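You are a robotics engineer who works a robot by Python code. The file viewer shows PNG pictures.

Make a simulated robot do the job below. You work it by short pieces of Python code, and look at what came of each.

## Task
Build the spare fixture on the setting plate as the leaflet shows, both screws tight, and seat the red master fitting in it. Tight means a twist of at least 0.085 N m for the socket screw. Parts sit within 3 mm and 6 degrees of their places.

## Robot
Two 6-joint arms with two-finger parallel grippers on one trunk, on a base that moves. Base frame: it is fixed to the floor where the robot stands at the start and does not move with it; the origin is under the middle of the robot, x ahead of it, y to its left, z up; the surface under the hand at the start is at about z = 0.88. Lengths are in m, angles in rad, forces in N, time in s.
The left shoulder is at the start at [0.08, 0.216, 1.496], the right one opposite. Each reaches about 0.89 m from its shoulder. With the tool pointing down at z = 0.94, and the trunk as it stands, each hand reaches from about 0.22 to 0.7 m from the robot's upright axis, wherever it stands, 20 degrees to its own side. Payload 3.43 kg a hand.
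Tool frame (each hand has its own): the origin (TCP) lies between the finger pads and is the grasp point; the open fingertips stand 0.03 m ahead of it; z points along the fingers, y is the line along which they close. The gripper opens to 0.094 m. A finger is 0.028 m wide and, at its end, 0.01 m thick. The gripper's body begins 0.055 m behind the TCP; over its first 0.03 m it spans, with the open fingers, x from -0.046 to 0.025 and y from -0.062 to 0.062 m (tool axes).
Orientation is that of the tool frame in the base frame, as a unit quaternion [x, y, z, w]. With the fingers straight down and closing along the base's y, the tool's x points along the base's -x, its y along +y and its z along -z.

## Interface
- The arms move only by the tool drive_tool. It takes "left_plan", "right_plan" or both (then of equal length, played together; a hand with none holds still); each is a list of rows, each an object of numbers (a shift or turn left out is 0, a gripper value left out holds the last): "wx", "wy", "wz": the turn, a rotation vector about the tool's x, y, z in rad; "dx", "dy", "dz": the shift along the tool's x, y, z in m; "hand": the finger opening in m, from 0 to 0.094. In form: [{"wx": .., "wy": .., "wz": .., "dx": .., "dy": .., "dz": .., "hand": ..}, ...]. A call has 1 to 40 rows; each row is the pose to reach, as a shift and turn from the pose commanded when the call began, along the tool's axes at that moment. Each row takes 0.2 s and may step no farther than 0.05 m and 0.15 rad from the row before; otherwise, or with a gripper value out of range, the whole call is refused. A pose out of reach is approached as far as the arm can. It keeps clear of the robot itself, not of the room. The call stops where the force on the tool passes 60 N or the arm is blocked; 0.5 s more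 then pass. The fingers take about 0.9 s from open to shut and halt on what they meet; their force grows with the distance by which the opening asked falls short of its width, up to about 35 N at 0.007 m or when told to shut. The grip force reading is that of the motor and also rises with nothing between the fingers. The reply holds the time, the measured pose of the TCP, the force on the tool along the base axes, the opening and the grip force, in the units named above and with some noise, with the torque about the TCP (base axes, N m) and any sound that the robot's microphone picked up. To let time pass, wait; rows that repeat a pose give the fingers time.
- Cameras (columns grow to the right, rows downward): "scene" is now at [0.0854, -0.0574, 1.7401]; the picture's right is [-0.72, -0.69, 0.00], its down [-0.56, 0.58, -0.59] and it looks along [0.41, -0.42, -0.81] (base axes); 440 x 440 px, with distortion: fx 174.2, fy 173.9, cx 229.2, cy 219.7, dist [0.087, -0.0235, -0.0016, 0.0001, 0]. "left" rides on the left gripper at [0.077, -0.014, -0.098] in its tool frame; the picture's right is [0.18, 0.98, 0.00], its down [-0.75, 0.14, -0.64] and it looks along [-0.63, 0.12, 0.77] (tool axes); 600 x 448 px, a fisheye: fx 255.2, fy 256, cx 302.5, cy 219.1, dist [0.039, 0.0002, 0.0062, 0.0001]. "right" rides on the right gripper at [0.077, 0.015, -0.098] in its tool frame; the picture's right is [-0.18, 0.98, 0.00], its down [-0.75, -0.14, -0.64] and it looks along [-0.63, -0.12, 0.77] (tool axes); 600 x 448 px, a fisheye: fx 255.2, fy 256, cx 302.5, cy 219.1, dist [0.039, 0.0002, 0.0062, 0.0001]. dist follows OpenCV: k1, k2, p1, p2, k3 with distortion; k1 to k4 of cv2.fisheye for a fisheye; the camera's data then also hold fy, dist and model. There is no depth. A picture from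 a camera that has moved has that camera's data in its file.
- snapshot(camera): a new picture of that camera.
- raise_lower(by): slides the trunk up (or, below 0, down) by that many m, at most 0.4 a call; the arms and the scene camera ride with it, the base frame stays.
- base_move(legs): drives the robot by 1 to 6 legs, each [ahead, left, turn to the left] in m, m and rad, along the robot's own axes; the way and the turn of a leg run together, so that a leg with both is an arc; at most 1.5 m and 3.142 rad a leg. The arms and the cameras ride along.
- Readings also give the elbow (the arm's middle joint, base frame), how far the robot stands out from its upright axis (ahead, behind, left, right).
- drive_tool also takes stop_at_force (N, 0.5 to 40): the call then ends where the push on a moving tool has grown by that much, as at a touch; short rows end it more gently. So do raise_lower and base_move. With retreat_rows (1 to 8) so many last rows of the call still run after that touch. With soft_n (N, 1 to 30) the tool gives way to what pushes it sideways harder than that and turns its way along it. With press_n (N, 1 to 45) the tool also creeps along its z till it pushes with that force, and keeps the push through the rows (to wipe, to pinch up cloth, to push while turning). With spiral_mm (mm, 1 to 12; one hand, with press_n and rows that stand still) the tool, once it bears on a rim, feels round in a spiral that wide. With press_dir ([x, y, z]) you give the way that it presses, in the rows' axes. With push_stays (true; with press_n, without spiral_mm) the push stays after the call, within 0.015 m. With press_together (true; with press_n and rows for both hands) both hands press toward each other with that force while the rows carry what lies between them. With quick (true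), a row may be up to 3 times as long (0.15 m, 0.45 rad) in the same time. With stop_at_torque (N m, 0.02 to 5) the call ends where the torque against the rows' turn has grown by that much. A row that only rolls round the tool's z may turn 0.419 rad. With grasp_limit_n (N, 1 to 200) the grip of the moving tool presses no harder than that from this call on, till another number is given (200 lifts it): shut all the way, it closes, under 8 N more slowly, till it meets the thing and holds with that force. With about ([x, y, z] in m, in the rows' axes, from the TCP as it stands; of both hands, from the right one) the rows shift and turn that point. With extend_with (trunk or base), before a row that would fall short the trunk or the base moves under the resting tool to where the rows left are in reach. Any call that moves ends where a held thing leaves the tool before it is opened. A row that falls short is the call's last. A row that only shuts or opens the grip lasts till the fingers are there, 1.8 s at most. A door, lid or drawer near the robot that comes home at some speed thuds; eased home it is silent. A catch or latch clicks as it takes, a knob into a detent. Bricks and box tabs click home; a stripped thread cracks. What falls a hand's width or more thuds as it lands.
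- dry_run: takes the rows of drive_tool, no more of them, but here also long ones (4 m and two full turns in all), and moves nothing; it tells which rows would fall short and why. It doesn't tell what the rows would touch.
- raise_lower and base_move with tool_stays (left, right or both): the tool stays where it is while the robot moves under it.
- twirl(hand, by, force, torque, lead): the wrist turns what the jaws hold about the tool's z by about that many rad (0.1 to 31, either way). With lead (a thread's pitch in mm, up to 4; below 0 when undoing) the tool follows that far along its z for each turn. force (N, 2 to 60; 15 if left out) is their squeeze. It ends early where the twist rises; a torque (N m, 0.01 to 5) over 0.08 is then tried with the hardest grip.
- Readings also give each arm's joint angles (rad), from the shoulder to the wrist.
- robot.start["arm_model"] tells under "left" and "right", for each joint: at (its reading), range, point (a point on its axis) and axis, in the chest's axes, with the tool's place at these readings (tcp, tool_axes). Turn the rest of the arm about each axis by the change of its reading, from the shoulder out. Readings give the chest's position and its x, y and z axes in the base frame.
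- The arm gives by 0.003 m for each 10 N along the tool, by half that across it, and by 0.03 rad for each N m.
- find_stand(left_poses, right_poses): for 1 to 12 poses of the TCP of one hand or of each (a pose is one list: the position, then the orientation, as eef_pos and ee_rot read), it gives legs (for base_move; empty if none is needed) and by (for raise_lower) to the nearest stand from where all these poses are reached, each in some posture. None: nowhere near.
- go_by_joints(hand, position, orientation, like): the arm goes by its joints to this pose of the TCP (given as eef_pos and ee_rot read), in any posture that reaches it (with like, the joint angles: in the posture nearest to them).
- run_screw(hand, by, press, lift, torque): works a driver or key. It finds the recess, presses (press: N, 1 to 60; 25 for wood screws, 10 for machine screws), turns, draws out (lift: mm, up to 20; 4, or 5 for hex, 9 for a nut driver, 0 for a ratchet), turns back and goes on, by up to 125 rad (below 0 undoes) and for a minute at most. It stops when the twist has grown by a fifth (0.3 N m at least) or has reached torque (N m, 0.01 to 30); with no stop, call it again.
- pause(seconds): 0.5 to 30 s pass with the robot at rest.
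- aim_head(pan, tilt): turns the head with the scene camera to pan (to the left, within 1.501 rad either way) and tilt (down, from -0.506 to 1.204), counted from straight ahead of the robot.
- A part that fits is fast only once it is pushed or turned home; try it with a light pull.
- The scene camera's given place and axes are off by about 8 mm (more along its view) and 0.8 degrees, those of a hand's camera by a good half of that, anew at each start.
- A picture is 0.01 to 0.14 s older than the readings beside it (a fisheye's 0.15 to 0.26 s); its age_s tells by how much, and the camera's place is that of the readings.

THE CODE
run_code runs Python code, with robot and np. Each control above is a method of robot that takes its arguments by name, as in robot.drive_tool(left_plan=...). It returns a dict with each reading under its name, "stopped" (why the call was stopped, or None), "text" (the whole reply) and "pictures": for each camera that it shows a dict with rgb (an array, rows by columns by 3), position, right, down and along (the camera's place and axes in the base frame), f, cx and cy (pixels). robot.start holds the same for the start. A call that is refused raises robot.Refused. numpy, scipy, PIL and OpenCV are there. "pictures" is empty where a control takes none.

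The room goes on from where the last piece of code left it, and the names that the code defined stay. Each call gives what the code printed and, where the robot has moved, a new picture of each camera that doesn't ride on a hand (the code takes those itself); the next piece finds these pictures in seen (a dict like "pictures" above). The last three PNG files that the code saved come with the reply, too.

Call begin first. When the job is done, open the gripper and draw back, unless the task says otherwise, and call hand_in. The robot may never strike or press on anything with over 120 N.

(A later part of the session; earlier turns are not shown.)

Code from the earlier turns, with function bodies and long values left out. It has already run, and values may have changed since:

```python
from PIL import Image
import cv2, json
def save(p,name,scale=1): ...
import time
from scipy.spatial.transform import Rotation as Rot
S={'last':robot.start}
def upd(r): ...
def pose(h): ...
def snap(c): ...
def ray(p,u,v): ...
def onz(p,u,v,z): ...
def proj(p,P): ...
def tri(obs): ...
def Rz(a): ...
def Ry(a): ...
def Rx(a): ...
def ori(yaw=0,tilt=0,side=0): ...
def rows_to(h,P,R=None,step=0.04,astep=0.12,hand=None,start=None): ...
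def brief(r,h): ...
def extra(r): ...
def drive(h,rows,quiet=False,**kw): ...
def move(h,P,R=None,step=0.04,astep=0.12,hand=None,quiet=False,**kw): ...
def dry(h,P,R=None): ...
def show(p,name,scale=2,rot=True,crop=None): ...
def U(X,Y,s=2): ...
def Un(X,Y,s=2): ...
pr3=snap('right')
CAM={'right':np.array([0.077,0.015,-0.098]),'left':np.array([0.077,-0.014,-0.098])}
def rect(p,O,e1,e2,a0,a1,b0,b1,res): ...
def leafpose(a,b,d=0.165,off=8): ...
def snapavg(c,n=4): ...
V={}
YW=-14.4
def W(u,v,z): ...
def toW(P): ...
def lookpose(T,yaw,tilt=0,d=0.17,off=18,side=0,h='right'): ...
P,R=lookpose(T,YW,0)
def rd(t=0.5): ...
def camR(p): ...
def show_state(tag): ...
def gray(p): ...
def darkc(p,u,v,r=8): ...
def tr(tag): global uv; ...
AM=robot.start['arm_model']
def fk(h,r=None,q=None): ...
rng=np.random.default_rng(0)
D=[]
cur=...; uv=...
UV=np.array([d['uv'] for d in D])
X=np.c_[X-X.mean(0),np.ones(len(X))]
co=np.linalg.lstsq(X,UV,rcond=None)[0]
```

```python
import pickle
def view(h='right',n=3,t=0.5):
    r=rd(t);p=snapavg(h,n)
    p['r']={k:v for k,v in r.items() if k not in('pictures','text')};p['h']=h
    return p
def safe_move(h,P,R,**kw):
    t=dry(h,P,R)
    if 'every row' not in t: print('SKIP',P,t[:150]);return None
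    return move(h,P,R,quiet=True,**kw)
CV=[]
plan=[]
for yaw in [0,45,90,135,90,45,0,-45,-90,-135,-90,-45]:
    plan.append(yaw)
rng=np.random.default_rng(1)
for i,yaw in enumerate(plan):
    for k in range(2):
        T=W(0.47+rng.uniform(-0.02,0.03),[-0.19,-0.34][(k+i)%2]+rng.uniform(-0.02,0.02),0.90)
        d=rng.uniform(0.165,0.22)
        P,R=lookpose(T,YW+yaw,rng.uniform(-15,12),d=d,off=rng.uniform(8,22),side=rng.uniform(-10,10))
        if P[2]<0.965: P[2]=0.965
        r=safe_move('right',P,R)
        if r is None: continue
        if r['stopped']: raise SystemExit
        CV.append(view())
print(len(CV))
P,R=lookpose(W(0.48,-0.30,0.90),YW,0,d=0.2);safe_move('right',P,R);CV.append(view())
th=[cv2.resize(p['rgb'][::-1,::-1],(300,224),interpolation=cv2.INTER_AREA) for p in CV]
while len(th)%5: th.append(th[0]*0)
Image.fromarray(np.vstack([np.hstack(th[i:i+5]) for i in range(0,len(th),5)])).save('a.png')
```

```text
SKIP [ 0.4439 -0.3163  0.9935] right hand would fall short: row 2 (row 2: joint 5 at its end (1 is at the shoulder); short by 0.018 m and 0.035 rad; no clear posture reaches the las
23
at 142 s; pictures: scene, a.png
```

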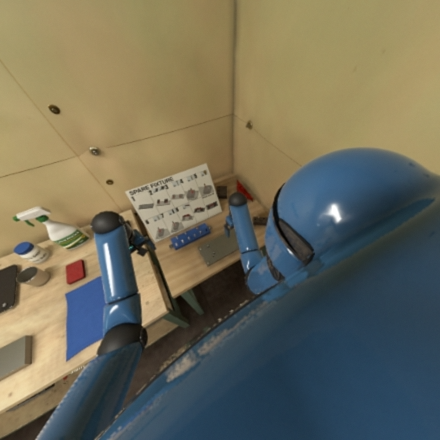

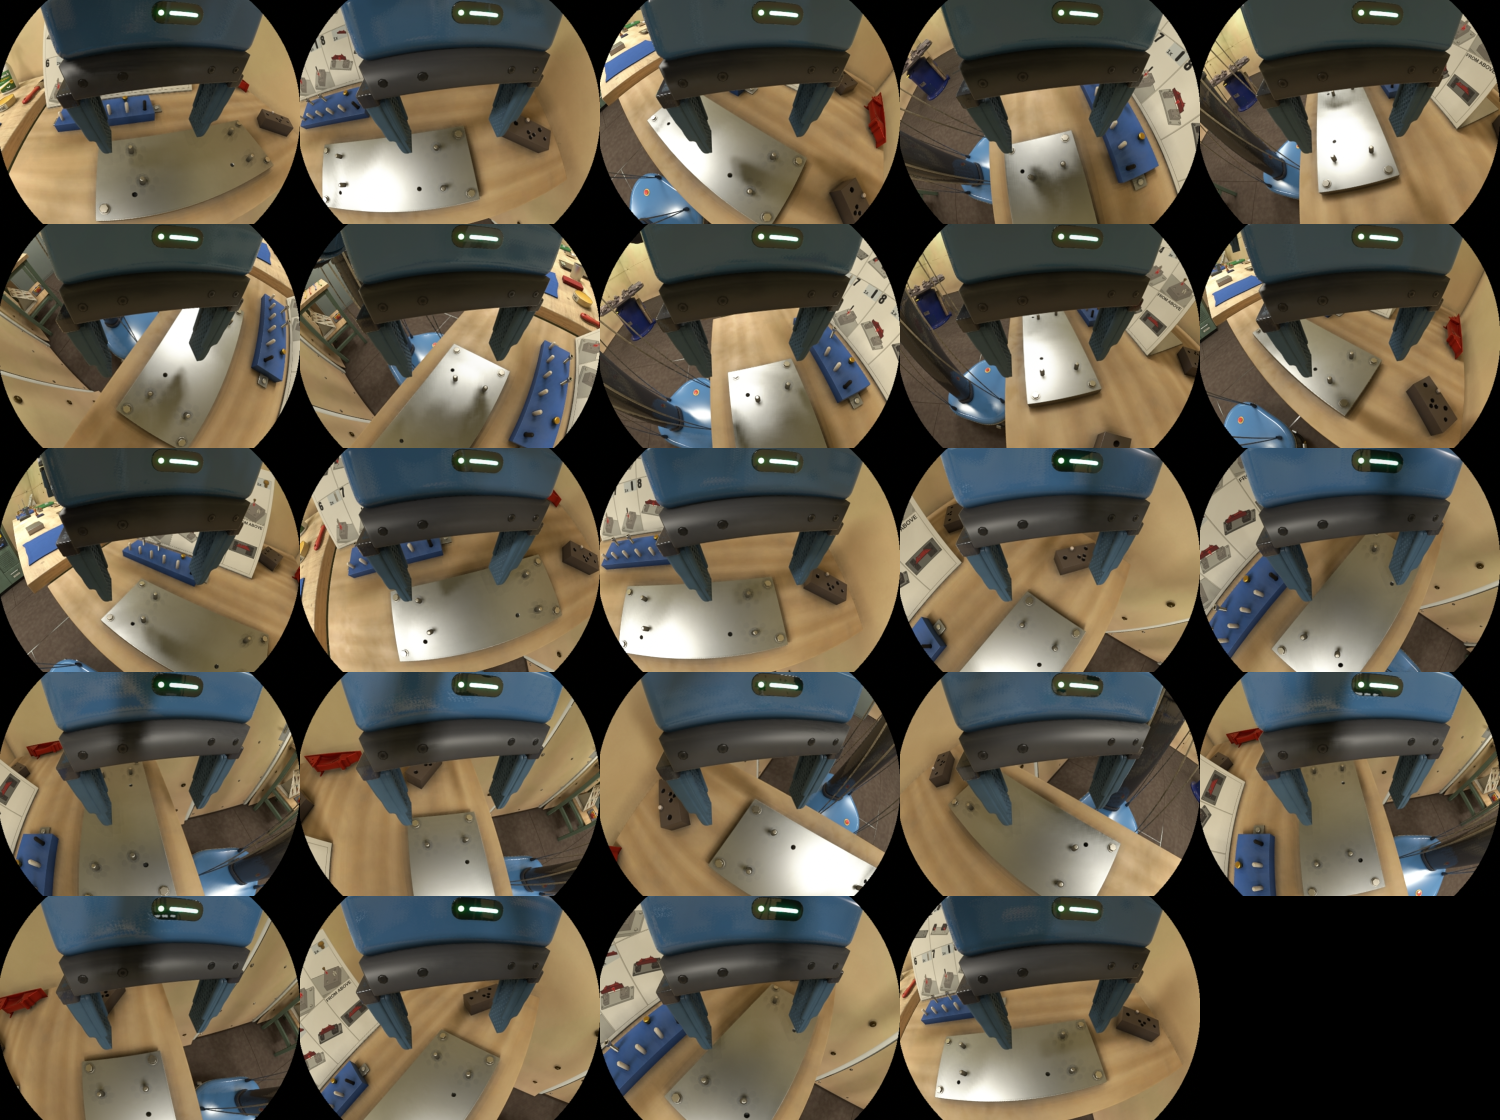

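```python
p0,p1=V['p0'],V['p1']
F0={}
for n,a_,b_ in [('thR',(495,773),(956,633)),('thL',(116,779),(573,758)),('dRF',(616,764),(1034,600)),('dRB',(578,573),(963,482)),('dLF',(119,738),(605,699)),('dLB',(131,610),(549,555)),('bRF',(751,789),(1087,617)),('bRB',(675,530),(986,456))]:
    F0[n],e=tri([(p0,*U(*a_)),(p1,*U(*b_))]);print(n,F0[n],toW(F0[n]),e)
F0['bLB']=onz(p0,*U(90,594),F0['bRF'][2]);F0['bLF']=onz(p1,*U(456,821),F0['bRF'][2])
for n,a_ in dict(n1=(909,479),n2=(966,512),n3=(989,521),n4=(979,532),n5=(1009,503),n6=(1037,537)).items():
    F0[n]=onz(p0,*U(*a_),0.911);print(n,F0[n])
# mask of the open gripper in right image
poly=np.array([(0,0),(1200,0),(1200,300),(985,330),(950,365),(880,490),(815,560),(775,560),(745,475),(785,350),(415,395),(458,520),(458,622),(405,622),(340,575),(255,445),(215,395),(150,60),(0,60)],float)
MASK=np.ones((448,600),np.uint8);cv2.fillPoly(MASK,[np.array([U(*q) for q in poly]).round().astype(np.int32)],0)
yy,xx=np.mgrid[:448,:600];MASK[np.hypot(xx-302.5,yy-219.1)>292]=0;MASK[:3]=0
def vis(p,X,rad=0.005,mask=None):
    mask=MASK if mask is None else mask
    pts=np.array(X)+np.array([[0,0,0],[rad,0,0],[-rad,0,0],[0,rad,0],[0,-rad,0]])
    uv=proj(p,pts).round().astype(int)
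    if (uv<0).any() or (uv[:,0]>599).any() or (uv[:,1]>447).any(): return False
    return bool(mask[uv[:,1],uv[:,0]].all())
EX=W(0,-1,0);EY=W(1,0,0)
def patch(p,X,half=0.008,res=0.0002): return rect(p,np.array(X),EX,EY,-half,half-1e-9,-half+1e-9,half,res)
rowsim=[]
for n in ['thR','thL','dRF','dLF','dLB','bRF','bLF','bRB','n1','n3']:
    rowsim.append(np.hstack([cv2.resize(patch(p,F0[n],0.012),(64,64),interpolation=cv2.INTER_AREA)*(1 if vis(p,F0[n]) else 0) for p in CV]))
Image.fromarray(np.vstack(rowsim).astype(np.uint8)).save('a.png')
```

```text
thR [ 0.3679 -0.4109  0.8985] [ 0.4585 -0.3065  0.8985] [[0.0, 0.2], [-0.1, -0.2]]
thL [ 0.4009 -0.2695  0.8977] [ 0.4553 -0.1614  0.8977] [[0.0, -0.2], [0.0, 0.2]]
dRF [ 0.3559 -0.4439  0.9103] [ 0.4552 -0.3414  0.9103] [[0.3, 1.3], [-0.4, -0.8]]
dRB [ 0.4139 -0.4586  0.9106] [ 0.515  -0.3412  0.9106] [[-0.1, -0.5], [0.1, 0.4]]
dLF [ 0.4108 -0.2846  0.9107] [ 0.4686 -0.1735  0.9107] [[0.0, 0.3], [-0.1, -0.4]]
dLB [ 0.4614 -0.2885  0.9107] [ 0.5187 -0.1647  0.9107] [[0.1, 0.5], [-0.1, -0.6]]
bRF [ 0.331  -0.4761  0.9014] [ 0.439  -0.3788  0.9014] [[0.3, 0.8], [-0.3, -0.5]]
bRB [ 0.4197 -0.4996  0.9008] [ 0.5308 -0.3796  0.9008] [[-0.1, -0.3], [0.1, 0.2]]
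n1 [ 0.3914 -0.5969  0.911 ]
n2 [ 0.366  -0.6101  0.911 ]
n3 [ 0.357  -0.6177  0.911 ]
n4 [ 0.3561 -0.608   0.911 ]
n5 [ 0.3574 -0.637   0.911 ]
n6 [ 0.3379 -0.636   0.911 ]
at 142 s; pictures: a.png
```

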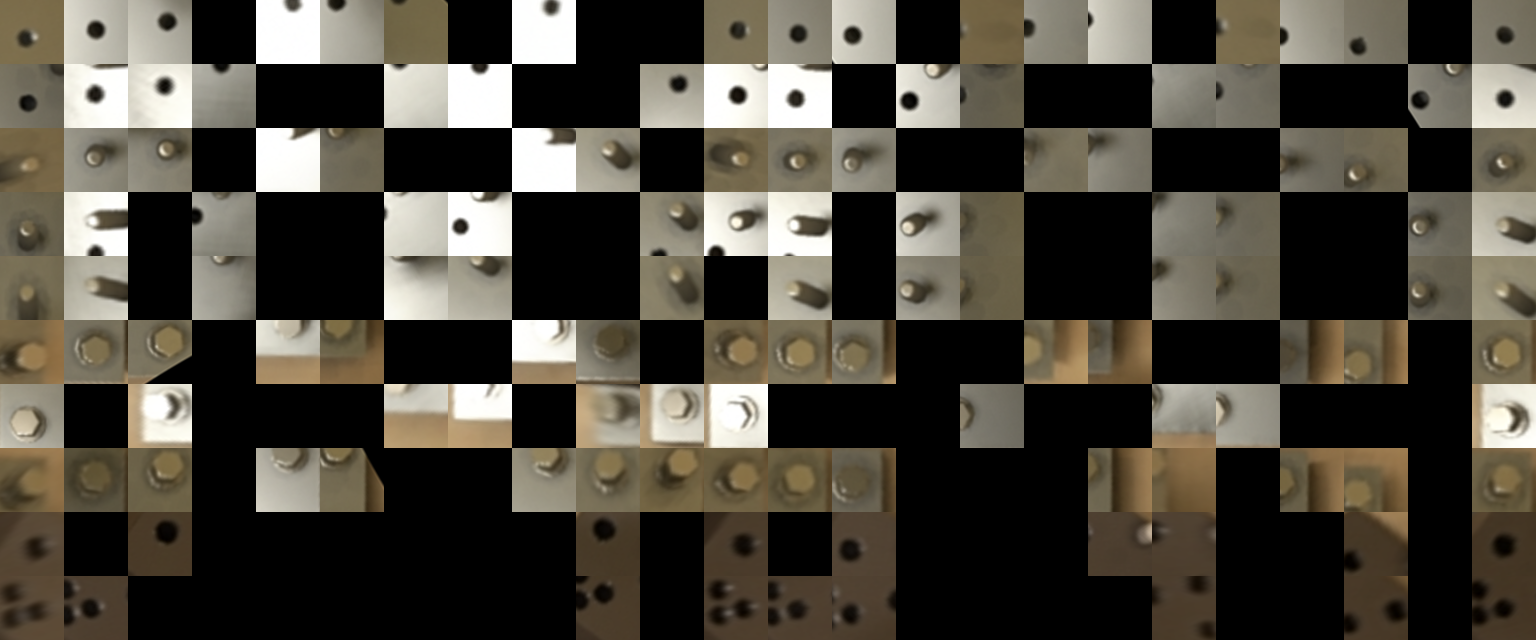

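```python
from scipy.optimize import least_squares
from scipy.ndimage import map_coordinates, gaussian_filter
for p in CV:
    r=p['r'];Pf,Rf=fk('right',r);Pm=np.array(r['right_eef_pos']);Rm=Rot.from_quat(r['right_ee_rot']).as_matrix()
    print((Pm-Pf)*1000,Rot.from_matrix(Rm@Rf.T).as_rotvec()*1000,Rf.T@(p['position']-Pf)*1000,np.array(r['right_joint angles'])[[0,1,3,4,5,6]],r['chest position'])
```

```text
[-0.1417  1.2324 -1.8899] [ 1.7255  4.0167 -0.1339] [ 78.2575  14.8486 -96.4256] [ 0.225 -0.058  1.89  -0.033 -1.646  0.023] [0.0001, -0.0009, 1.4961]
[-0.7202  0.8113 -1.4698] [ 3.3613  1.007  -0.5062] [ 75.4551  14.2257 -95.2948] [ 0.623  0.353  1.372 -0.08  -1.958 -0.386] [0.0003, 0.0001, 1.4961]
[ 0.3212  0.3509 -0.2387] [ 0.1285 -1.3581  2.7272] [ 78.3952  13.9548 -97.4207] [ 0.508  0.112  1.717 -0.068 -1.822 -1.059] [0.0007, 0.0, 1.4951]
[-1.6212  1.3307 -0.2029] [ 0.1747  1.4061 -0.723 ] [ 78.0011  14.452  -97.3755] [ 0.052  0.239  1.553 -0.098 -1.981 -1.396] [0.0007, 0.0002, 1.4951]
[-0.6963 -0.5144  0.0498] [ 1.9824  1.6748 -1.3736] [ 77.0418  14.7517 -97.9208] [ 0.67   0.239  1.573  0.038 -1.984 -1.988] [0.0006, -0.0003, 1.4951]
[-1.7141  0.3619 -0.16  ] [ 0.7355  3.1348 -0.0196] [ 76.1579  16.6088 -97.5727] [ 0.424 -0.148  1.967 -0.237 -1.688 -2.553] [0.0003, 0.0003, 1.4951]
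[ 0.7374 -0.6888 -0.5015] [ 2.3052 -1.5263  2.4201] [ 77.1861  14.9703 -97.2216] [ 0.145  0.033  1.887 -0.079 -1.976 -2.274] [0.0009, 0.0003, 1.4951]
[0.301  0.1252 0.9102] [ 0.8694 -1.6464 -3.4863] [ 77.5559  15.0005 -96.5758] [ 0.195  0.07   1.833  0.12  -2.    -1.48 ] [0.0007, 0.0, 1.4951]
[-0.3285 -0.8102 -0.4   ] [ 2.268   1.0778 -2.1827] [ 78.0038  16.1362 -97.8611] [ 0.799  0.138  1.738  0.133 -1.944 -2.079] [0.0006, -0.0003, 1.4951]
[ 0.3793 -0.2501 -0.3262] [-0.2763  1.7135  1.2282] [ 76.5371  14.8518 -97.6114] [ 0.757  0.031  1.854  0.061 -1.787 -1.271] [0.0006, 0.0001, 1.4951]
[ 0.6241  0.4994 -0.2986] [-0.4981  1.1615  2.221 ] [ 77.0814  13.6606 -98.4456] [ 0.309 -0.058  2.009  0.14  -1.815 -0.794] [0.0006, 0.0004, 1.4951]
[ 0.2857 -0.344   0.8042] [-1.3947  1.729  -1.8148] [ 77.1533  12.3918 -97.9941] [ 0.391  0.284  1.461  0.129 -2.011 -0.082] [0.001, -0.0001, 1.4951]
[ 0.6528 -0.0076  0.5725] [ 1.235  -0.2633  2.3927] [ 76.9739  13.6907 -96.7106] [ 0.536  0.222  1.604 -0.145 -1.93  -0.34 ] [0.0005, -0.0001, 1.4951]
[-0.5526  0.5324 -0.8692] [-0.5005  2.6951  0.2685] [ 75.1061  14.0728 -97.4924] [ 0.74   0.358  1.428 -0.01  -1.981  0.293] [0.0007, 0.0, 1.4951]
[ 0.0035 -0.0547  0.9073] [ 0.0808 -1.1021 -1.4776] [ 76.2715  14.2147 -99.3191] [ 0.476  0.229  1.525  0.122 -1.984  0.588] [0.0007, 0.0003, 1.4951]
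[-0.4661 -1.2784  0.1183] [ 1.0965 -1.5217 -1.3307] [ 75.2472  15.024  -97.3493] [ 0.241 -0.099  1.951 -0.082 -1.878  1.56 ] [0.0004, 0.0003, 1.4951]
[-1.9681  0.773   1.0091] [-0.1131 -2.3302  0.3121] [ 76.8328  14.9722 -97.1224] [ 0.726  0.213  1.648  0.04  -2.004  1.101] [0.0012, -0.0016, 1.495]
[-1.7204 -1.4512  1.0128] [ 0.2014 -0.4103  0.6644] [ 76.0184  14.8313 -96.7987] [ 0.897 -0.049  1.838  0.209 -1.663  1.756] [0.0008, 0.0001, 1.4958]
[ 1.6716  0.8441 -0.031 ] [ 0.4827 -2.8094 -0.758 ] [ 78.031   15.4579 -97.8174] [ 0.365 -0.086  1.925  0.059 -1.812  2.26 ] [-0.0006, -0.0, 1.4957]
[ 1.1175 -0.8198  0.3908] [ 0.6663  0.2983 -0.4701] [ 77.0011  17.118  -97.3478] [ 0.374  0.     1.906  0.093 -1.96   1.475] [-0.0006, -0.0003, 1.4957]
[0.5301 1.9763 0.8324] [1.8758 0.5681 2.008 ] [ 79.2094  13.3049 -98.3086] [ 0.908  0.072  1.745  0.108 -1.861  0.949] [0.0004, -0.0015, 1.4944]
[-0.8041  1.3041  0.3431] [ 0.7829 -0.3725  3.5528] [ 78.2025  14.0777 -96.6608] [ 0.754  0.037  1.864  0.115 -1.77   0.304] [0.0003, -0.0008, 1.4949]
[-0.5037  0.293  -0.4707] [ 0.5551  0.2261 -2.4599] [ 76.6414  14.3315 -97.5709] [ 0.314  0.14   1.642 -0.082 -1.887  0.707] [0.0008, -0.0006, 1.4949]
[ 0.1266  0.5963 -0.3972] [ 1.6428  0.9806 -1.0895] [ 76.4832  13.5543 -97.5852] [ 0.581  0.094  1.777  0.002 -1.873 -0.339] [0.0003, -0.0008, 1.4949]
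at 142 s; pictures: none, as the robot has not moved
```

```python
def orth(M):
    u,s,vt=np.linalg.svd(M);return u@vt
RM0={}
RM0['right']=orth(np.mean([fk('right',p['r'])[1].T@camR(p) for p in CV],0))
TM0={'right':np.mean([fk('right',p['r'])[1].T@(p['position']-fk('right',p['r'])[0]) for p in CV],0)}
print(RM0,TM0)
CAL={'right':np.zeros(6),'left':np.zeros(6)}
def cam(p,x=None,tool=None):
    h=p['h'];x=CAL[h] if x is None else x
    Pf,Rf=tool if tool is not None else fk(h,p['r'])
    Rc=Rf@Rot.from_rotvec(x[3:6]).as_matrix()@RM0[h]
    q=dict(p);q['position']=Pf+Rf@(TM0[h]+x[:3]);q['right'],q['down'],q['along']=Rc.T;q['tool']=(Pf,Rf)
    return q
def findhole(q,X,rad=0.003,search=0.004,res=0.0002,dbg=False):
    half=search+rad*2.2
    n=int(half/res);ax=np.arange(-n,n+1)*res
    A,B=np.meshgrid(ax,ax);Pw=np.array(X)+A[...,None]*np.array([1.,0,0])+B[...,None]*np.array([0,1.,0])
    uv=proj(q,Pw).astype(np.float32)
    g=cv2.remap(gray(q),uv[...,0],uv[...,1],cv2.INTER_CUBIC,borderMode=cv2.BORDER_REPLICATE)
    lg=np.log(g+8)
    m=int(rad*1.45/res);yy,xx=np.mgrid[-m:m+1,-m:m+1]*res;rr=np.hypot(xx,yy)
    k=(rr<rad*0.85)/(rr<rad*0.85).sum()*-1.0+((rr>rad*1.1)&(rr<rad*1.45))/((rr>rad*1.1)&(rr<rad*1.45)).sum()
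    s=cv2.filter2D(lg,-1,k.astype(np.float32));s[np.hypot(A,B)>search]=-9
    i,j=np.unravel_index(s.argmax(),s.shape);sc_=s[i,j];c=np.array([ax[j],ax[i]])
    ang=np.linspace(0,2*np.pi,48,endpoint=False);dirs=np.c_[np.cos(ang),np.sin(ang)];rs=np.arange(rad*0.55,rad*1.45,res/2)
    for it in range(3):
        pts=c+dirs[:,None,:]*rs[None,:,None]
        pr=map_coordinates(g,[pts[...,1]/res+n,pts[...,0]/res+n],order=1)
        gr=np.clip(np.gradient(gaussian_filter(pr,(0,1.5)),axis=1),0,None)**2
        re=(gr*rs).sum(1)/(gr.sum(1)+1e-9)
        E=c+dirs*re[:,None]
        f=least_squares(lambda z:(np.hypot(*(E-z[:2]).T)-z[2])/1e-4,[c[0],c[1],rad],loss='cauchy',x_scale=1e-3)
        c=f.x[:2]
    Xh=np.array(X)+np.r_[c,0]
    return Xh,sc_,f.x[2],np.median(np.abs(f.fun))*0.1
def detect(views,F,names,search):
    obs=[]
    for i,p in enumerate(views):
        q=cam(p)
        for n in names:
            if not vis(q,F[n],0.006): continue
            d=F[n]-q['position']
            if -d[2]/np.linalg.norm(d)<0.55: continue
            Xh,s,rad,e=findhole(q,F[n],search=search)
            if s>0.35 and vis(q,Xh,0.005): obs.append((i,n,proj(q,Xh),s,rad,e))
    return obs
def ba(views,obs,F,h='right'):
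    names=sorted(set(o[1] for o in obs));tools=[fk(h,p['r']) for p in views]
    def res(z):
        qs=[cam(p,z[:6],t) for p,t in zip(views,tools)]
        o=[proj(qs[i],z[6+3*names.index(n):9+3*names.index(n)])-uv for i,n,uv,*_ in obs]
        return np.r_[np.ravel(o),z[:3]/0.02,z[3:6]/0.03]
    z0=np.r_[CAL[h],np.ravel([F[n] for n in names])]
    f=least_squares(res,z0,loss='soft_l1',f_scale=0.7,x_scale=1e-3)
    CAL[h]=f.x[:6]
    for k,n in enumerate(names): F[n]=f.x[6+3*k:9+3*k]
    e=f.fun[:-6].reshape(-1,2);print('cal',CAL[h]*1000,'rms',np.sqrt((e**2).mean()),'n',len(obs));return e
F=dict(F0)
obs=detect(CV,F,['thR','thL'],0.018)
e=ba(CV,obs,F)
for o,ee in zip(obs,e): print(o[0],o[1],'%.2f %.2f %.2f'%(o[3],o[4]*1000,o[5]),ee)
print(F['thR'],F['thL'])
```

```text
{'right': array([[-0.1841, -0.754 , -0.6305],
       [ 0.9829, -0.1412, -0.1181],
       [-0.    , -0.6415,  0.7671]])} {'right': array([ 0.077 ,  0.0146, -0.0974])}
code19:21: RuntimeWarning: invalid value encountered in log
  lg=np.log(g+8)
cal [-4.6433  5.4781  3.3674 -0.579  -7.1009  1.5075] rms 0.7092647910509937 n 31
0 thR 0.85 2.93 0.10 [ 1.1521 -1.0658]
0 thL 1.39 3.18 0.06 [ 1.1057 -0.4283]
1 thR 1.65 3.29 0.02 [-0.1043  0.245 ]
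1 thL 1.60 3.14 0.04 [-0.2123  0.0869]
2 thR 1.56 3.22 0.04 [-0.7296 -0.1552]
2 thL 1.61 3.03 0.04 [-0.5344 -0.5646]
3 thL 1.98 3.13 0.02 [ 0.2691 -0.3189]
4 thR 1.05 2.99 0.05 [-0.4226  0.5025]
5 thR 1.62 3.20 0.03 [0.4626 0.1506]
6 thR 0.96 3.17 0.04 [-0.3524 -0.1014]
6 thL 1.94 3.08 0.03 [-0.3245  0.6311]
7 thL 1.68 3.11 0.04 [ 0.7369 -0.0098]
8 thR 1.12 2.93 0.06 [ 0.4167 -0.3894]
10 thL 1.65 3.07 0.03 [-0.1595  0.0457]
11 thR 0.92 3.16 0.07 [-1.2171  0.2283]
11 thL 2.08 3.24 0.02 [-0.2232 -0.1855]
12 thR 1.34 3.20 0.04 [-0.3007  0.1084]
12 thL 1.59 3.16 0.03 [0.2234 0.1009]
13 thR 1.66 3.27 0.01 [-0.3001 -0.1505]
14 thL 2.42 3.26 0.02 [-0.4537  0.3695]
15 thR 0.81 2.74 0.10 [0.0165 0.771 ]
15 thL 0.94 3.25 0.05 [-0.1684  1.2762]
16 thR 1.34 3.23 0.04 [-1.2927 -0.7592]
17 thR 1.76 3.26 0.02 [1.0528 0.6095]
18 thL 2.22 3.20 0.03 [ 0.0746 -1.7582]
19 thR 0.80 2.71 0.08 [ 0.8422 -0.0257]
19 thL 1.32 3.25 0.03 [ 0.4164 -0.118 ]
20 thR 1.64 3.29 0.01 [-1.2786 -2.583 ]
21 thR 1.19 3.03 0.09 [ 0.5638 -0.2877]
23 thR 1.17 3.13 0.09 [0.0915 1.2507]
23 thL 1.75 3.15 0.04 [0.6158 0.8902]
[ 0.3746 -0.406   0.8941] [ 0.4079 -0.2636  0.8941]
at 142 s; pictures: none, as the robot has not moved
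```

```python
def asview(p,h='right'):  # old pictures without joint data: correct the given camera pose
    q=dict(p);Rc=camR(p);Rf=Rc@RM0[h].T;Pf=np.array(p['position'])-Rf@TM0[h];q['h']=h
    return cam(q,tool=(Pf,Rf))
q0,q1=asview(p0),asview(p1)
for n,a_,b_ in [('dRF',(616,764),(1034,600)),('dRB',(578,573),(963,482)),('dLF',(119,738),(605,699)),('dLB',(131,610),(549,555)),('bRF',(751,789),(1087,617)),('bRB',(675,530),(986,456))]:
    F[n],e=tri([(q0,*U(*a_)),(q1,*U(*b_))]);print(n,F[n],toW(F[n]),e)
F['bLB']=onz(q0,*U(90,594),F['bRF'][2]);F['bLF']=onz(q1,*U(456,821),F['bRF'][2])
for n,a_ in dict(n1=(909,479),n2=(966,512),n3=(989,521),n4=(979,532),n5=(1009,503),n6=(1037,537)).items():
    F[n]=onz(q0,*U(*a_),0.909)
NN=['n1','n2','n3','n4','n5','n6']
import warnings;warnings.filterwarnings('ignore')
for it in range(2):
    obs=detect(CV,F,['thR','thL']+NN,0.003)
    e=ba(CV,obs,F)
for n in ['thR','thL']+NN: print(n,F[n],toW(F[n]),np.mean([o[4] for o in obs if o[1]==n]),len([o for o in obs if o[1]==n]))
for i in range(len(CV)): print(i,[(o[1],np.round(ee,1).tolist()) for o,ee in zip(obs,e) if o[0]==i])
rowsim=[]
for n in ['thR','thL','dRF','dRB','dLF','dLB','bRF','bLF','n1','n3']:
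    ims=[]
    for p in CV:
        q=cam(p);im=cv2.resize(patch(q,F[n],0.008),(64,64),interpolation=cv2.INTER_AREA)*(1 if vis(q,F[n]) else 0)
        im=im.astype(np.uint8).copy();im[31:33,31:33]=(255,0,0);ims.append(im)
    rowsim.append(np.hstack(ims))
Image.fromarray(np.vstack(rowsim).astype(np.uint8)).save('a.png')
```

```text
dRF [ 0.3627 -0.4399  0.907 ] [ 0.4607 -0.3359  0.907 ] [[0.2, 1.1], [-0.3, -0.7]]
dRB [ 0.4206 -0.4547  0.9078] [ 0.5205 -0.3358  0.9078] [[-0.1, -0.7], [0.1, 0.5]]
dLF [ 0.4177 -0.2807  0.9077] [ 0.4744 -0.168   0.9077] [[0.0, 0.2], [-0.0, -0.2]]
dLB [ 0.4684 -0.2847  0.9079] [ 0.5245 -0.1593  0.9079] [[0.0, 0.3], [-0.1, -0.4]]
bRF [ 0.3378 -0.4721  0.8979] [ 0.4446 -0.3732  0.8979] [[0.2, 0.6], [-0.2, -0.4]]
bRB [ 0.4265 -0.4957  0.8981] [ 0.5363 -0.3741  0.8981] [[-0.1, -0.5], [0.1, 0.3]]
cal [-6.2618  5.3065  3.5274 -2.0686  0.375   1.0079] rms 0.5386588071295967 n 68
cal [-6.3156  5.4161  3.6002 -1.4811  0.7057  1.1455] rms 0.5477016284908337 n 67
thR [ 0.3747 -0.4059  0.8935] [ 0.4638 -0.2999  0.8935] 0.003106988319773096 16
thL [ 0.408  -0.2637  0.8938] [ 0.4607 -0.1539  0.8938] 0.003174945966850864 13
n1 [ 0.3973 -0.5879  0.9099] [ 0.531  -0.4706  0.9099] 0.0035228988234674435 8
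n2 [ 0.3726 -0.6004  0.9107] [ 0.5102 -0.4889  0.9107] 0.0032572477239423063 7
n3 [ 0.3634 -0.6077  0.9107] [ 0.5031 -0.4982  0.9107] 0.003230893764624419 6
n4 [ 0.3633 -0.5983  0.9106] [ 0.5007 -0.4891  0.9106] 0.0032048579619773764 6
n5 [ 0.364  -0.626   0.9105] [ 0.5082 -0.5158  0.9105] 0.003493273985997871 7
n6 [ 0.3456 -0.6254  0.9107] [ 0.4902 -0.5198  0.9107] 0.0031043697520117914 4
0 [('thR', [1.1, -1.8]), ('thL', [0.8, -0.9])]
1 [('thR', [-0.1, 0.2]), ('thL', [-0.4, 0.2]), ('n2', [0.9, -0.4]), ('n3', [0.8, -0.4]), ('n4', [1.0, -0.5]), ('n5', [1.2, -0.3]), ('n6', [1.1, -0.3])]
2 [('thR', [-0.7, -0.4]), ('n1', [0.4, 0.3]), ('n2', [-0.0, -0.2])]
3 [('thL', [0.0, -0.3])]
4 [('thR', [-0.6, 0.7])]
5 [('thR', [0.1, 0.3])]
6 [('thR', [-0.9, 0.2]), ('thL', [-0.6, 0.9])]
7 [('thL', [0.4, -0.1])]
8 [('thR', [0.3, -0.1])]
9 [('n1', [-0.4, -0.6]), ('n2', [-0.2, -0.2]), ('n3', [-0.4, -0.3]), ('n4', [-0.3, -0.3]), ('n5', [-0.2, -0.3]), ('n6', [-0.1, -0.2])]
10 [('thL', [-0.4, 0.1])]
11 [('thR', [-1.3, 0.0]), ('thL', [-0.5, -0.1]), ('n1', [-0.6, 0.1])]
12 [('thR', [-0.2, -0.0]), ('thL', [0.1, -0.0]), ('n2', [-0.2, 0.1]), ('n3', [-0.2, 0.1]), ('n4', [-0.3, 0.1]), ('n5', [-0.1, -0.1]), ('n6', [-0.3, 0.1])]
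13 [('thR', [-0.3, -0.1]), ('n1', [0.2, -0.1]), ('n2', [-0.1, -0.0]), ('n3', [-0.2, -0.1]), ('n4', [-0.3, 0.0]), ('n5', [-0.1, -0.2])]
14 [('thL', [-0.6, 0.5])]
15 [('thR', [-0.1, 1.0]), ('thL', [-0.3, 0.9])]
16 [('thR', [-1.4, -0.9]), ('n1', [-0.6, -0.4])]
17 [('thR', [0.6, 0.3]), ('n1', [0.4, 0.8]), ('n5', [0.4, 0.5])]
18 [('thL', [-0.2, -2.0])]
19 [('thR', [0.6, 0.4]), ('thL', [0.3, -0.1])]
20 []
21 [('thR', [0.3, -0.7]), ('n1', [0.8, -0.5]), ('n2', [0.3, -0.2]), ('n3', [0.4, -0.2]), ('n4', [0.5, -0.2]), ('n5', [0.7, -0.3])]
22 []
23 [('thR', [0.1, 0.9]), ('thL', [0.5, 0.8]), ('n1', [0.3, 0.6]), ('n2', [-0.1, 0.9]), ('n3', [-0.0, 0.6]), ('n4', [-0.0, 0.6]), ('n5', [0.0, 0.6]), ('n6', [-0.1, 0.7])]
at 142 s; pictures: a.png
```

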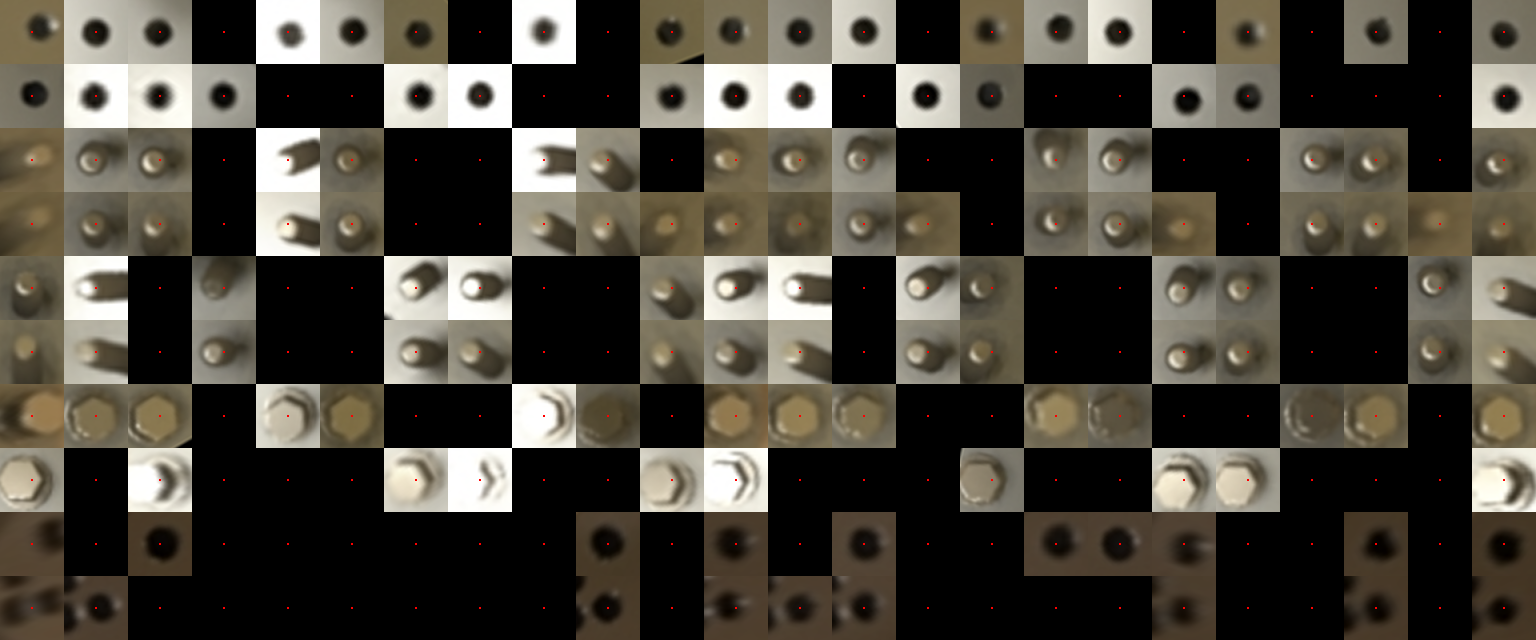

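```python
for p in CV: print(p['r']['chest position'],np.array(p['r']['chest axes']).ravel()[[1,2,5]],p['r']['robot x, y, heading'],p['r']['trunk travel left (down, up)'])
fk_raw=fk
import copy
def trial(mode):
    vs=[]
    for p in CV:
        q=dict(p);r=dict(p['r'])
        if 'xy' in mode: r['chest position']=[0.0003,0.0,r['chest position'][2]]
        if 'z' in mode: r['chest position']=list(r['chest position'][:2])+[1.4955]
        if 'ax' in mode: r['chest axes']=np.eye(3).tolist()
        q['r']=r;vs.append(q)
    c0=CAL['right'].copy();F2=dict(F);print(mode,end=' ');ba(vs,obs,F2);CAL['right']=c0
for m in [[],['xy'],['z'],['ax'],['xy','ax'],['xy','z','ax']]: trial(m)
```

```text
[0.0001, -0.0009, 1.4961] [0.     0.0003 0.    ] [0.0037, 0.0005, 0.001] [-0.827, 0.013]
[0.0003, 0.0001, 1.4961] [ 0.     -0.0003  0.0002] [0.0037, 0.0005, 0.001] [-0.827, 0.013]
[0.0007, 0.0, 1.4951] [ 0.     -0.0002  0.0001] [0.0037, 0.0005, 0.001] [-0.827, 0.013]
[0.0007, 0.0002, 1.4951] [ 0.     -0.0003  0.    ] [0.0037, 0.0005, 0.001] [-0.827, 0.013]
[0.0006, -0.0003, 1.4951] [-0.0001 -0.0002  0.0004] [0.0037, 0.0005, 0.001] [-0.827, 0.013]
[0.0003, 0.0003, 1.4951] [ 0.      0.     -0.0001] [0.0037, 0.0005, 0.001] [-0.827, 0.013]
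[0.0009, 0.0003, 1.4951] [ 0.     -0.0004 -0.0001] [0.0037, 0.0005, 0.001] [-0.827, 0.013]
[0.0007, 0.0, 1.4951] [ 0.     -0.0003  0.0001] [0.0037, 0.0005, 0.001] [-0.827, 0.013]
[0.0006, -0.0003, 1.4951] [-0.0001 -0.0002  0.0003] [0.0037, 0.0005, 0.001] [-0.827, 0.013]
[0.0006, 0.0001, 1.4951] [ 0.     -0.0002  0.    ] [0.0037, 0.0005, 0.001] [-0.827, 0.013]
[0.0006, 0.0004, 1.4951] [ 0.     -0.0002 -0.0002] [0.0037, 0.0005, 0.001] [-0.827, 0.013]
[0.001, -0.0001, 1.4951] [ 0.     -0.0005  0.0002] [0.0037, 0.0005, 0.001] [-0.827, 0.013]
[0.0005, -0.0001, 1.4951] [ 0.     -0.0001  0.0002] [0.0037, 0.0005, 0.001] [-0.827, 0.013]
[0.0007, 0.0, 1.4951] [ 0.     -0.0002  0.0001] [0.0037, 0.0005, 0.001] [-0.827, 0.013]
[0.0007, 0.0003, 1.4951] [ 0.     -0.0003 -0.0001] [0.0037, 0.0005, 0.001] [-0.827, 0.013]
[0.0004, 0.0003, 1.4951] [ 0.      0.     -0.0001] [0.0037, 0.0005, 0.001] [-0.827, 0.013]
[0.0012, -0.0016, 1.495] [-0.0001 -0.0003  0.0005] [0.0037, 0.0005, 0.001] [-0.827, 0.013]
[0.0008, 0.0001, 1.4958] [ 0.     -0.0002  0.0001] [0.0037, 0.0005, 0.001] [-0.827, 0.013]
[-0.0006, -0.0, 1.4957] [ 0.     -0.0003 -0.0001] [0.0037, 0.0005, 0.001] [-0.827, 0.013]
[-0.0006, -0.0003, 1.4957] [ 0.     -0.0003  0.0001] [0.0037, 0.0005, 0.001] [-0.827, 0.013]
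[0.0004, -0.0015, 1.4944] [-0.0001 -0.0001  0.0004] [0.0037, 0.0005, 0.001] [-0.827, 0.013]
[0.0003, -0.0008, 1.4949] [ 0.     -0.0002  0.0001] [0.0037, 0.0005, 0.001] [-0.827, 0.013]
[0.0008, -0.0006, 1.4949] [ 0.0001 -0.0005 -0.0001] [0.0037, 0.0005, 0.001] [-0.827, 0.013]
[0.0003, -0.0008, 1.4949] [ 0.     -0.0002  0.0001] [0.0037, 0.0005, 0.001] [-0.827, 0.013]
[] cal [-6.3156  5.4161  3.6002 -1.4811  0.7057  1.1455] rms 0.547701627438065 n 67
['xy'] cal [-5.5582  5.5015  3.2949 -0.5174 -3.2707  1.8348] rms 0.48134470821594444 n 67
['z'] cal [-6.3711  5.205   3.3749 -2.4924  1.19    1.1562] rms 0.4884857284546165 n 67
['ax'] cal [-6.3765  5.366   3.8318 -1.7956  1.0439  1.1594] rms 0.553443981291134 n 67
['xy', 'ax'] cal [-5.6618  5.4713  3.5287 -0.6712 -2.7508  1.7244] rms 0.47037983485992285 n 67
['xy', 'z', 'ax'] cal [-5.8098  5.2976  3.3289 -1.5259 -1.8295  1.6437] rms 0.402321051094637 n 67
at 142 s; pictures: none, as the robot has not moved
```

```python
CH={'pos':np.array([0.0003,0.0,1.4955]),'R':np.eye(3),'sway':1.0}
KX={'right':np.zeros(21),'left':np.zeros(21)}   # per joint: offset; plus point shifts
def fk(h,r=None,q=None,kx=None):
    r=r or S['last']; m=AM[h]; kx=KX[h] if kx is None else kx
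    q=np.array(r[h+'_joint angles'] if q is None else q,float)+kx[:7]
    Rr=np.eye(3);t=np.zeros(3)
    for i in range(7):
        ax=np.array(m['axis'][i],float)
        if np.linalg.norm(ax)<0.5: continue
        ax/=np.linalg.norm(ax);pt=np.array(m['point'][i],float)
        Ri=Rot.from_rotvec(ax*(q[i]-m['at'][i])).as_matrix()
        t=t+Rr@(pt-Ri@pt);Rr=Rr@Ri
    Pt=Rr@np.array(m['tcp'])+t; Rt=Rr@orth(np.array(m['tool_axes'],float).T)
    ch=r.get('CH',CH)
    C=orth(np.array(r['chest axes'],float).T)
    sw=np.r_[C[0,2],C[1,2],0]*1.3*CH['sway']
    if CH['sway']==0: C=ch['R']
    return ch['pos']+sw+C@Pt,C@Rt
for sw in [0,1.0]:
    CH['sway']=sw
    for it in range(2):
        obs=detect(CV,F,['thR','thL']+NN,0.003);e=ba(CV,obs,F)
def ba2(views,obs,F,h='right',pj=0.004,pi_=0.003):
    names=sorted(set(o[1] for o in obs));ji=[1,3,4,5]
    def res(z):
        kx=np.zeros(21);kx[ji]=z[6:10]
        qs=[]
        for p in views:
            q=cam(p,z[:6],fk(h,p['r'],kx=kx));q['f']=p['f']*(1+z[10]);q['fy']=p['fy']*(1+z[10]);qs.append(q)
        o=[proj(qs[i],z[11+3*names.index(n):14+3*names.index(n)])-uv for i,n,uv,*_ in obs]
        return np.r_[np.ravel(o)/0.3,z[:3]/0.01,z[3:6]/0.01,z[6:10]/pj,z[10]/pi_]
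    z0=np.r_[CAL[h],np.zeros(5),np.ravel([F[n] for n in names])]
    f=least_squares(res,z0,loss='soft_l1',f_scale=2,x_scale=1e-3)
    e=f.fun[:-11].reshape(-1,2)*0.3
    cov=np.linalg.inv(f.jac.T@f.jac)
    print(f.x[:11]*1000,'\n sd',np.sqrt(np.diag(cov))[:14]*1000,'rms',np.sqrt((e**2).mean()));print(f.x[11:].reshape(-1,3)[-2:]);return f,e
f,e2=ba2(CV,obs,F)
f,e2=ba2(CV,obs,F,pj=0.02,pi_=0.01)
for i in range(len(CV)): print(i,[(o[1],np.round(ee,1).tolist()) for o,ee in zip(obs,e) if o[0]==i][:3])
```

```text
cal [-5.7819  5.3778  3.283  -1.1997 -1.9209  1.813 ] rms 0.4005791387375621 n 68
cal [-5.803   5.2965  3.3298 -1.5363 -1.859   1.6364] rms 0.4006015335721819 n 67
cal [-5.7743  5.3049  3.6281 -1.5121 -1.9773  1.4655] rms 0.39590574219063357 n 67
cal [-5.7747  5.3008  3.6332 -1.517  -1.9852  1.4339] rms 0.39470546634858 n 67
[-5.6216  5.5969  3.4032 -0.5384 -2.6057  2.9237  2.0708  1.1532  0.3529  2.0549 -2.2235] 
 sd [0.4104 0.2912 0.5409 1.3094 1.2042 0.9389 1.0563 2.0975 1.2978 1.7617 2.0905 0.4854 0.6732 0.8205] rms 0.3612763424833333
[[ 0.4101 -0.2637  0.8937]
 [ 0.3764 -0.4068  0.8941]]
[-5.8236  5.5287  3.6446 -0.6839 -2.6283  2.9644  2.1454  0.9004  0.4355  2.351  -3.6922] 
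 sd [0.4694 0.3074 0.6199 1.3587 1.218  0.956  1.096  2.635  1.3844 2.1759 2.5911 0.4998 0.6897 0.9226] rms 0.36096016924118696
[[ 0.4102 -0.2637  0.8938]
 [ 0.3765 -0.4068  0.894 ]]
0 [('thR', [0.4, -0.5]), ('thL', [0.2, 0.1])]
1 [('thR', [0.4, -0.5]), ('thL', [0.2, -0.3]), ('n2', [0.4, -0.5])]
2 [('thR', [-0.5, -0.1]), ('n1', [0.5, 0.3]), ('n2', [-0.1, 0.0])]
3 [('thL', [-0.1, 0.0])]
4 [('thR', [-0.6, 0.6])]
5 [('thR', [0.2, 0.4])]
6 [('thR', [-1.2, 0.3]), ('thL', [-0.8, 0.6])]
7 [('thL', [0.5, -0.1])]
8 [('thR', [0.4, -0.4])]
9 [('n1', [-0.1, -0.4]), ('n2', [-0.2, -0.2]), ('n3', [-0.4, -0.2])]
10 [('thL', [-0.1, -0.1])]
11 [('thR', [-0.7, 0.0]), ('thL', [-0.1, 0.1]), ('n1', [-0.4, 0.0])]
12 [('thR', [0.2, -0.0]), ('thL', [-0.0, 0.1]), ('n2', [0.0, 0.1])]
13 [('thR', [0.1, -0.1]), ('n1', [0.3, -0.5]), ('n2', [0.2, -0.1])]
14 [('thL', [-0.1, 0.4])]
15 [('thR', [0.0, 0.3]), ('thL', [-0.1, 0.1])]
16 [('thR', [0.0, -0.3]), ('n1', [-0.1, -0.1])]
17 [('thR', [0.5, -0.1]), ('n1', [0.8, 0.8]), ('n5', [0.9, 0.5])]
18 [('thL', [-0.3, -0.5])]
19 [('thR', [-0.3, 0.7]), ('thL', [-0.9, 0.5])]
20 []
21 [('thR', [-0.2, -0.1]), ('n1', [0.4, -0.4]), ('n2', [0.1, -0.1])]
22 []
23 [('thR', [-0.7, 0.9]), ('thL', [-0.6, 0.5]), ('n1', [-0.1, 0.4])]
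at 142 s; pictures: none, as the robot has not moved
```

```python
CAM['right']=TM0['right']+CAL['right'][:3]
def pose_meas(h):
    r=S['last']; return np.array(r[h+'_eef_pos'],float), Rot.from_quat(r[h+'_ee_rot']).as_matrix()
def pose(h): return fk(h)
def view(h='right',n=3,t=0.5):
    r=rd(t);p=snapavg(h,n)
    p['r']={k:v for k,v in r.items() if k not in('pictures','text')};p['r']['CH']=dict(CH);p['h']=h
    return cam(p) if h in RM0 else p
print(fk('left'),pose_meas('left'))
P,R=W(0.52,-0.17,1.20),ori(YW+80,70)
print(dry('right',W(0.5,-0.25,1.1),ori(YW+20,35)))
r=safe_move('right',W(0.5,-0.25,1.1),ori(YW+20,35))
print(dry('right',P,R))
r=safe_move('right',P,R)
g1=view();show(g1,'a.png')
```

```text
(array([ 0.5486, -0.0228,  1.104 ]), array([[-1., -0.,  0.],
       [-0.,  1.,  0.],
       [-0.,  0., -1.]])) (array([ 0.5492, -0.0229,  1.1017]), array([[-1.   ,  0.   ,  0.002],
       [-0.   ,  1.   , -0.002],
       [-0.002, -0.002, -1.   ]]))
every row is in reach
every row is in reach
at 147 s; pictures: scene, a.png
```

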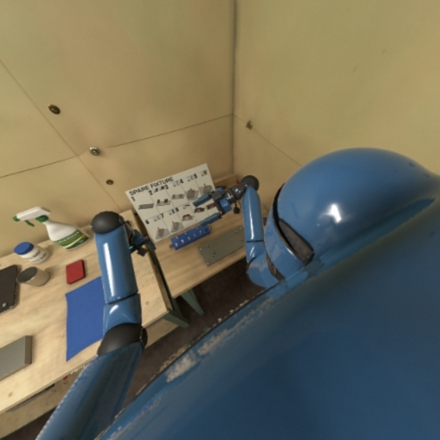

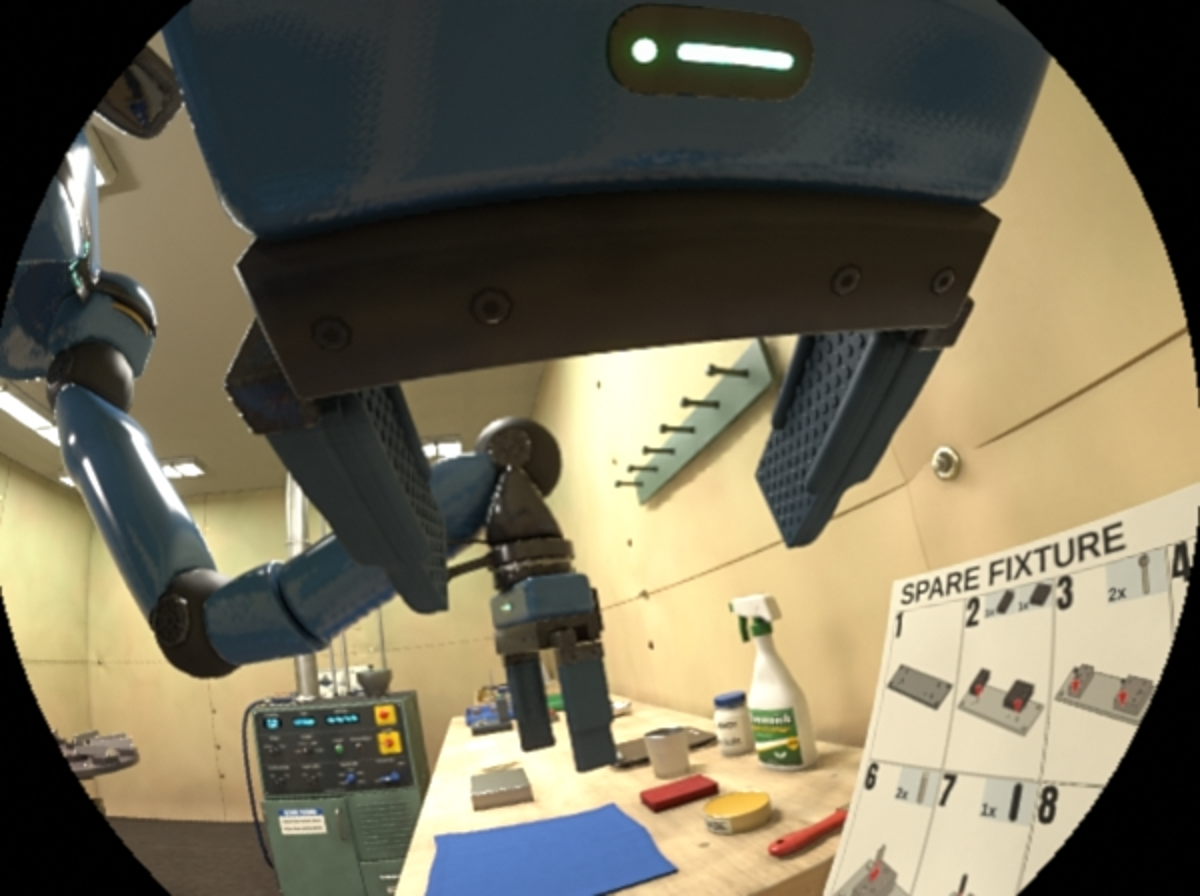

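```python
qa,qb,qc=asview(V['a']),asview(V['b']),asview(V['c'])
for X,Y in [(565,428),(760,610),(900,740),(1040,872)]: print('wall',toW(onz(qb,*U(X,Y),0.880)))
for nm,o in [('leaf BR',[(qb,*U(431,757)),(qc,*U(717,501)),(qa,*U(643,876))]),('leafTR',[(qa,*U(463,375)),(asview(pr3),*U(755,507))]),('wide h',[(qa,*U(647,625)),(qb,*U(486,519))]),('wide h2',[(qa,*U(657,673)),(qb,*U(479,568))]),('red far',[(qa,*U(742,557)),(qb,*U(597,455))]),('red near',[(qa,*U(931,682)),(qb,*U(748,615)),(qc,*U(977,458))]),('red near bot',[(qa,*U(920,713)),(qb,*U(740,640)),(qc,*U(962,485))])]:
    X,e=tri(o);print(nm,toW(X),e)
WALLV=-0.583
def hull(P,R,w=0.094):
    pts=[]
    for x in (-0.046,0.028):
        for y in (-0.064,0.064):
            for z in (-0.11,-0.05): pts.append((x,y,z,0))
    for x in (-0.014,0.014):
        for y in (-w/2-0.012,w/2+0.012): pts+= [(x,y,0.03,0),(x,y,-0.02,0.004)]
    pts+=[(0.072,0.018,-0.10,0.022),(0,0,-0.205,0.05),(0,0,-0.14,0.042)]
    pts=np.array(pts);return P+pts[:,:3]@R.T,pts[:,3]
def clear(P,R,w=0.094):
    X,rad=hull(P,R,w);Wp=np.array([toW(x) for x in X])
    return dict(wall=round(float((Wp[:,1]-rad-WALLV).min()),4),maxv=round(float((Wp[:,1]+rad).max()),4),lowz=round(float((X[:,2]-rad).min()),4))
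NC=W(0.508,-0.493,0.91)
Rn=ori(YW-36.6)
P=NC+[0,0,0.065]+Rn@[-0.01,0,0];print(clear(P,Rn))
r=safe_move('right',W(0.5,-0.28,1.08),ori(YW+10,25))
r=safe_move('right',W(0.5,-0.40,1.0),ori(YW-20,0))
r=safe_move('right',P,Rn);brief(r,'right')
n1v=view();show(n1v,'a.png')
Image.fromarray(patch(n1v,NC+[0,0,0.0007],0.055,0.000125)).save('b.png')
```

```text
wall [ 0.9787 -0.5864  0.88  ]
wall [ 0.682  -0.5856  0.88  ]
wall [ 0.5487 -0.5857  0.88  ]
wall [ 0.4272 -0.5848  0.88  ]
leaf BR [ 0.7018 -0.3442  0.8813] [[0.1, -0.4], [-0.2, -0.2], [0.3, 0.6]]
leafTR [ 0.7805 -0.3227  1.142 ] [[12.1, 12.0], [-6.9, -6.4]]
wide h [ 0.8498 -0.4494  0.9121] [[0.1, 0.2], [-0.0, -0.2]]
wide h2 [ 0.8038 -0.4256  0.9116] [[0.1, 0.4], [-0.1, -0.4]]
red far [ 0.8599 -0.5581  0.9236] [[0.1, 0.2], [-0.0, -0.2]]
red near [ 0.6725 -0.5565  0.9079] [[1.2, -0.4], [1.0, 0.4], [-1.8, -0.6]]
red near bot [ 0.672  -0.5564  0.8784] [[1.1, 0.0], [0.4, -0.2], [-1.1, -0.3]]
{'wall': 0.0052, 'maxv': -0.4196, 'lowz': 0.945}
right pos [ 0.3767 -0.6119  0.9782] z [ 0.0048 -0.0019 -1.    ] yaw -50.9 F [-0.3, 0.6, 0.3] T [-0.02, -0.01, 0.0] w 0.094 gf 0.0 stop: None
at 154 s; pictures: scene, a.png, b.png
```

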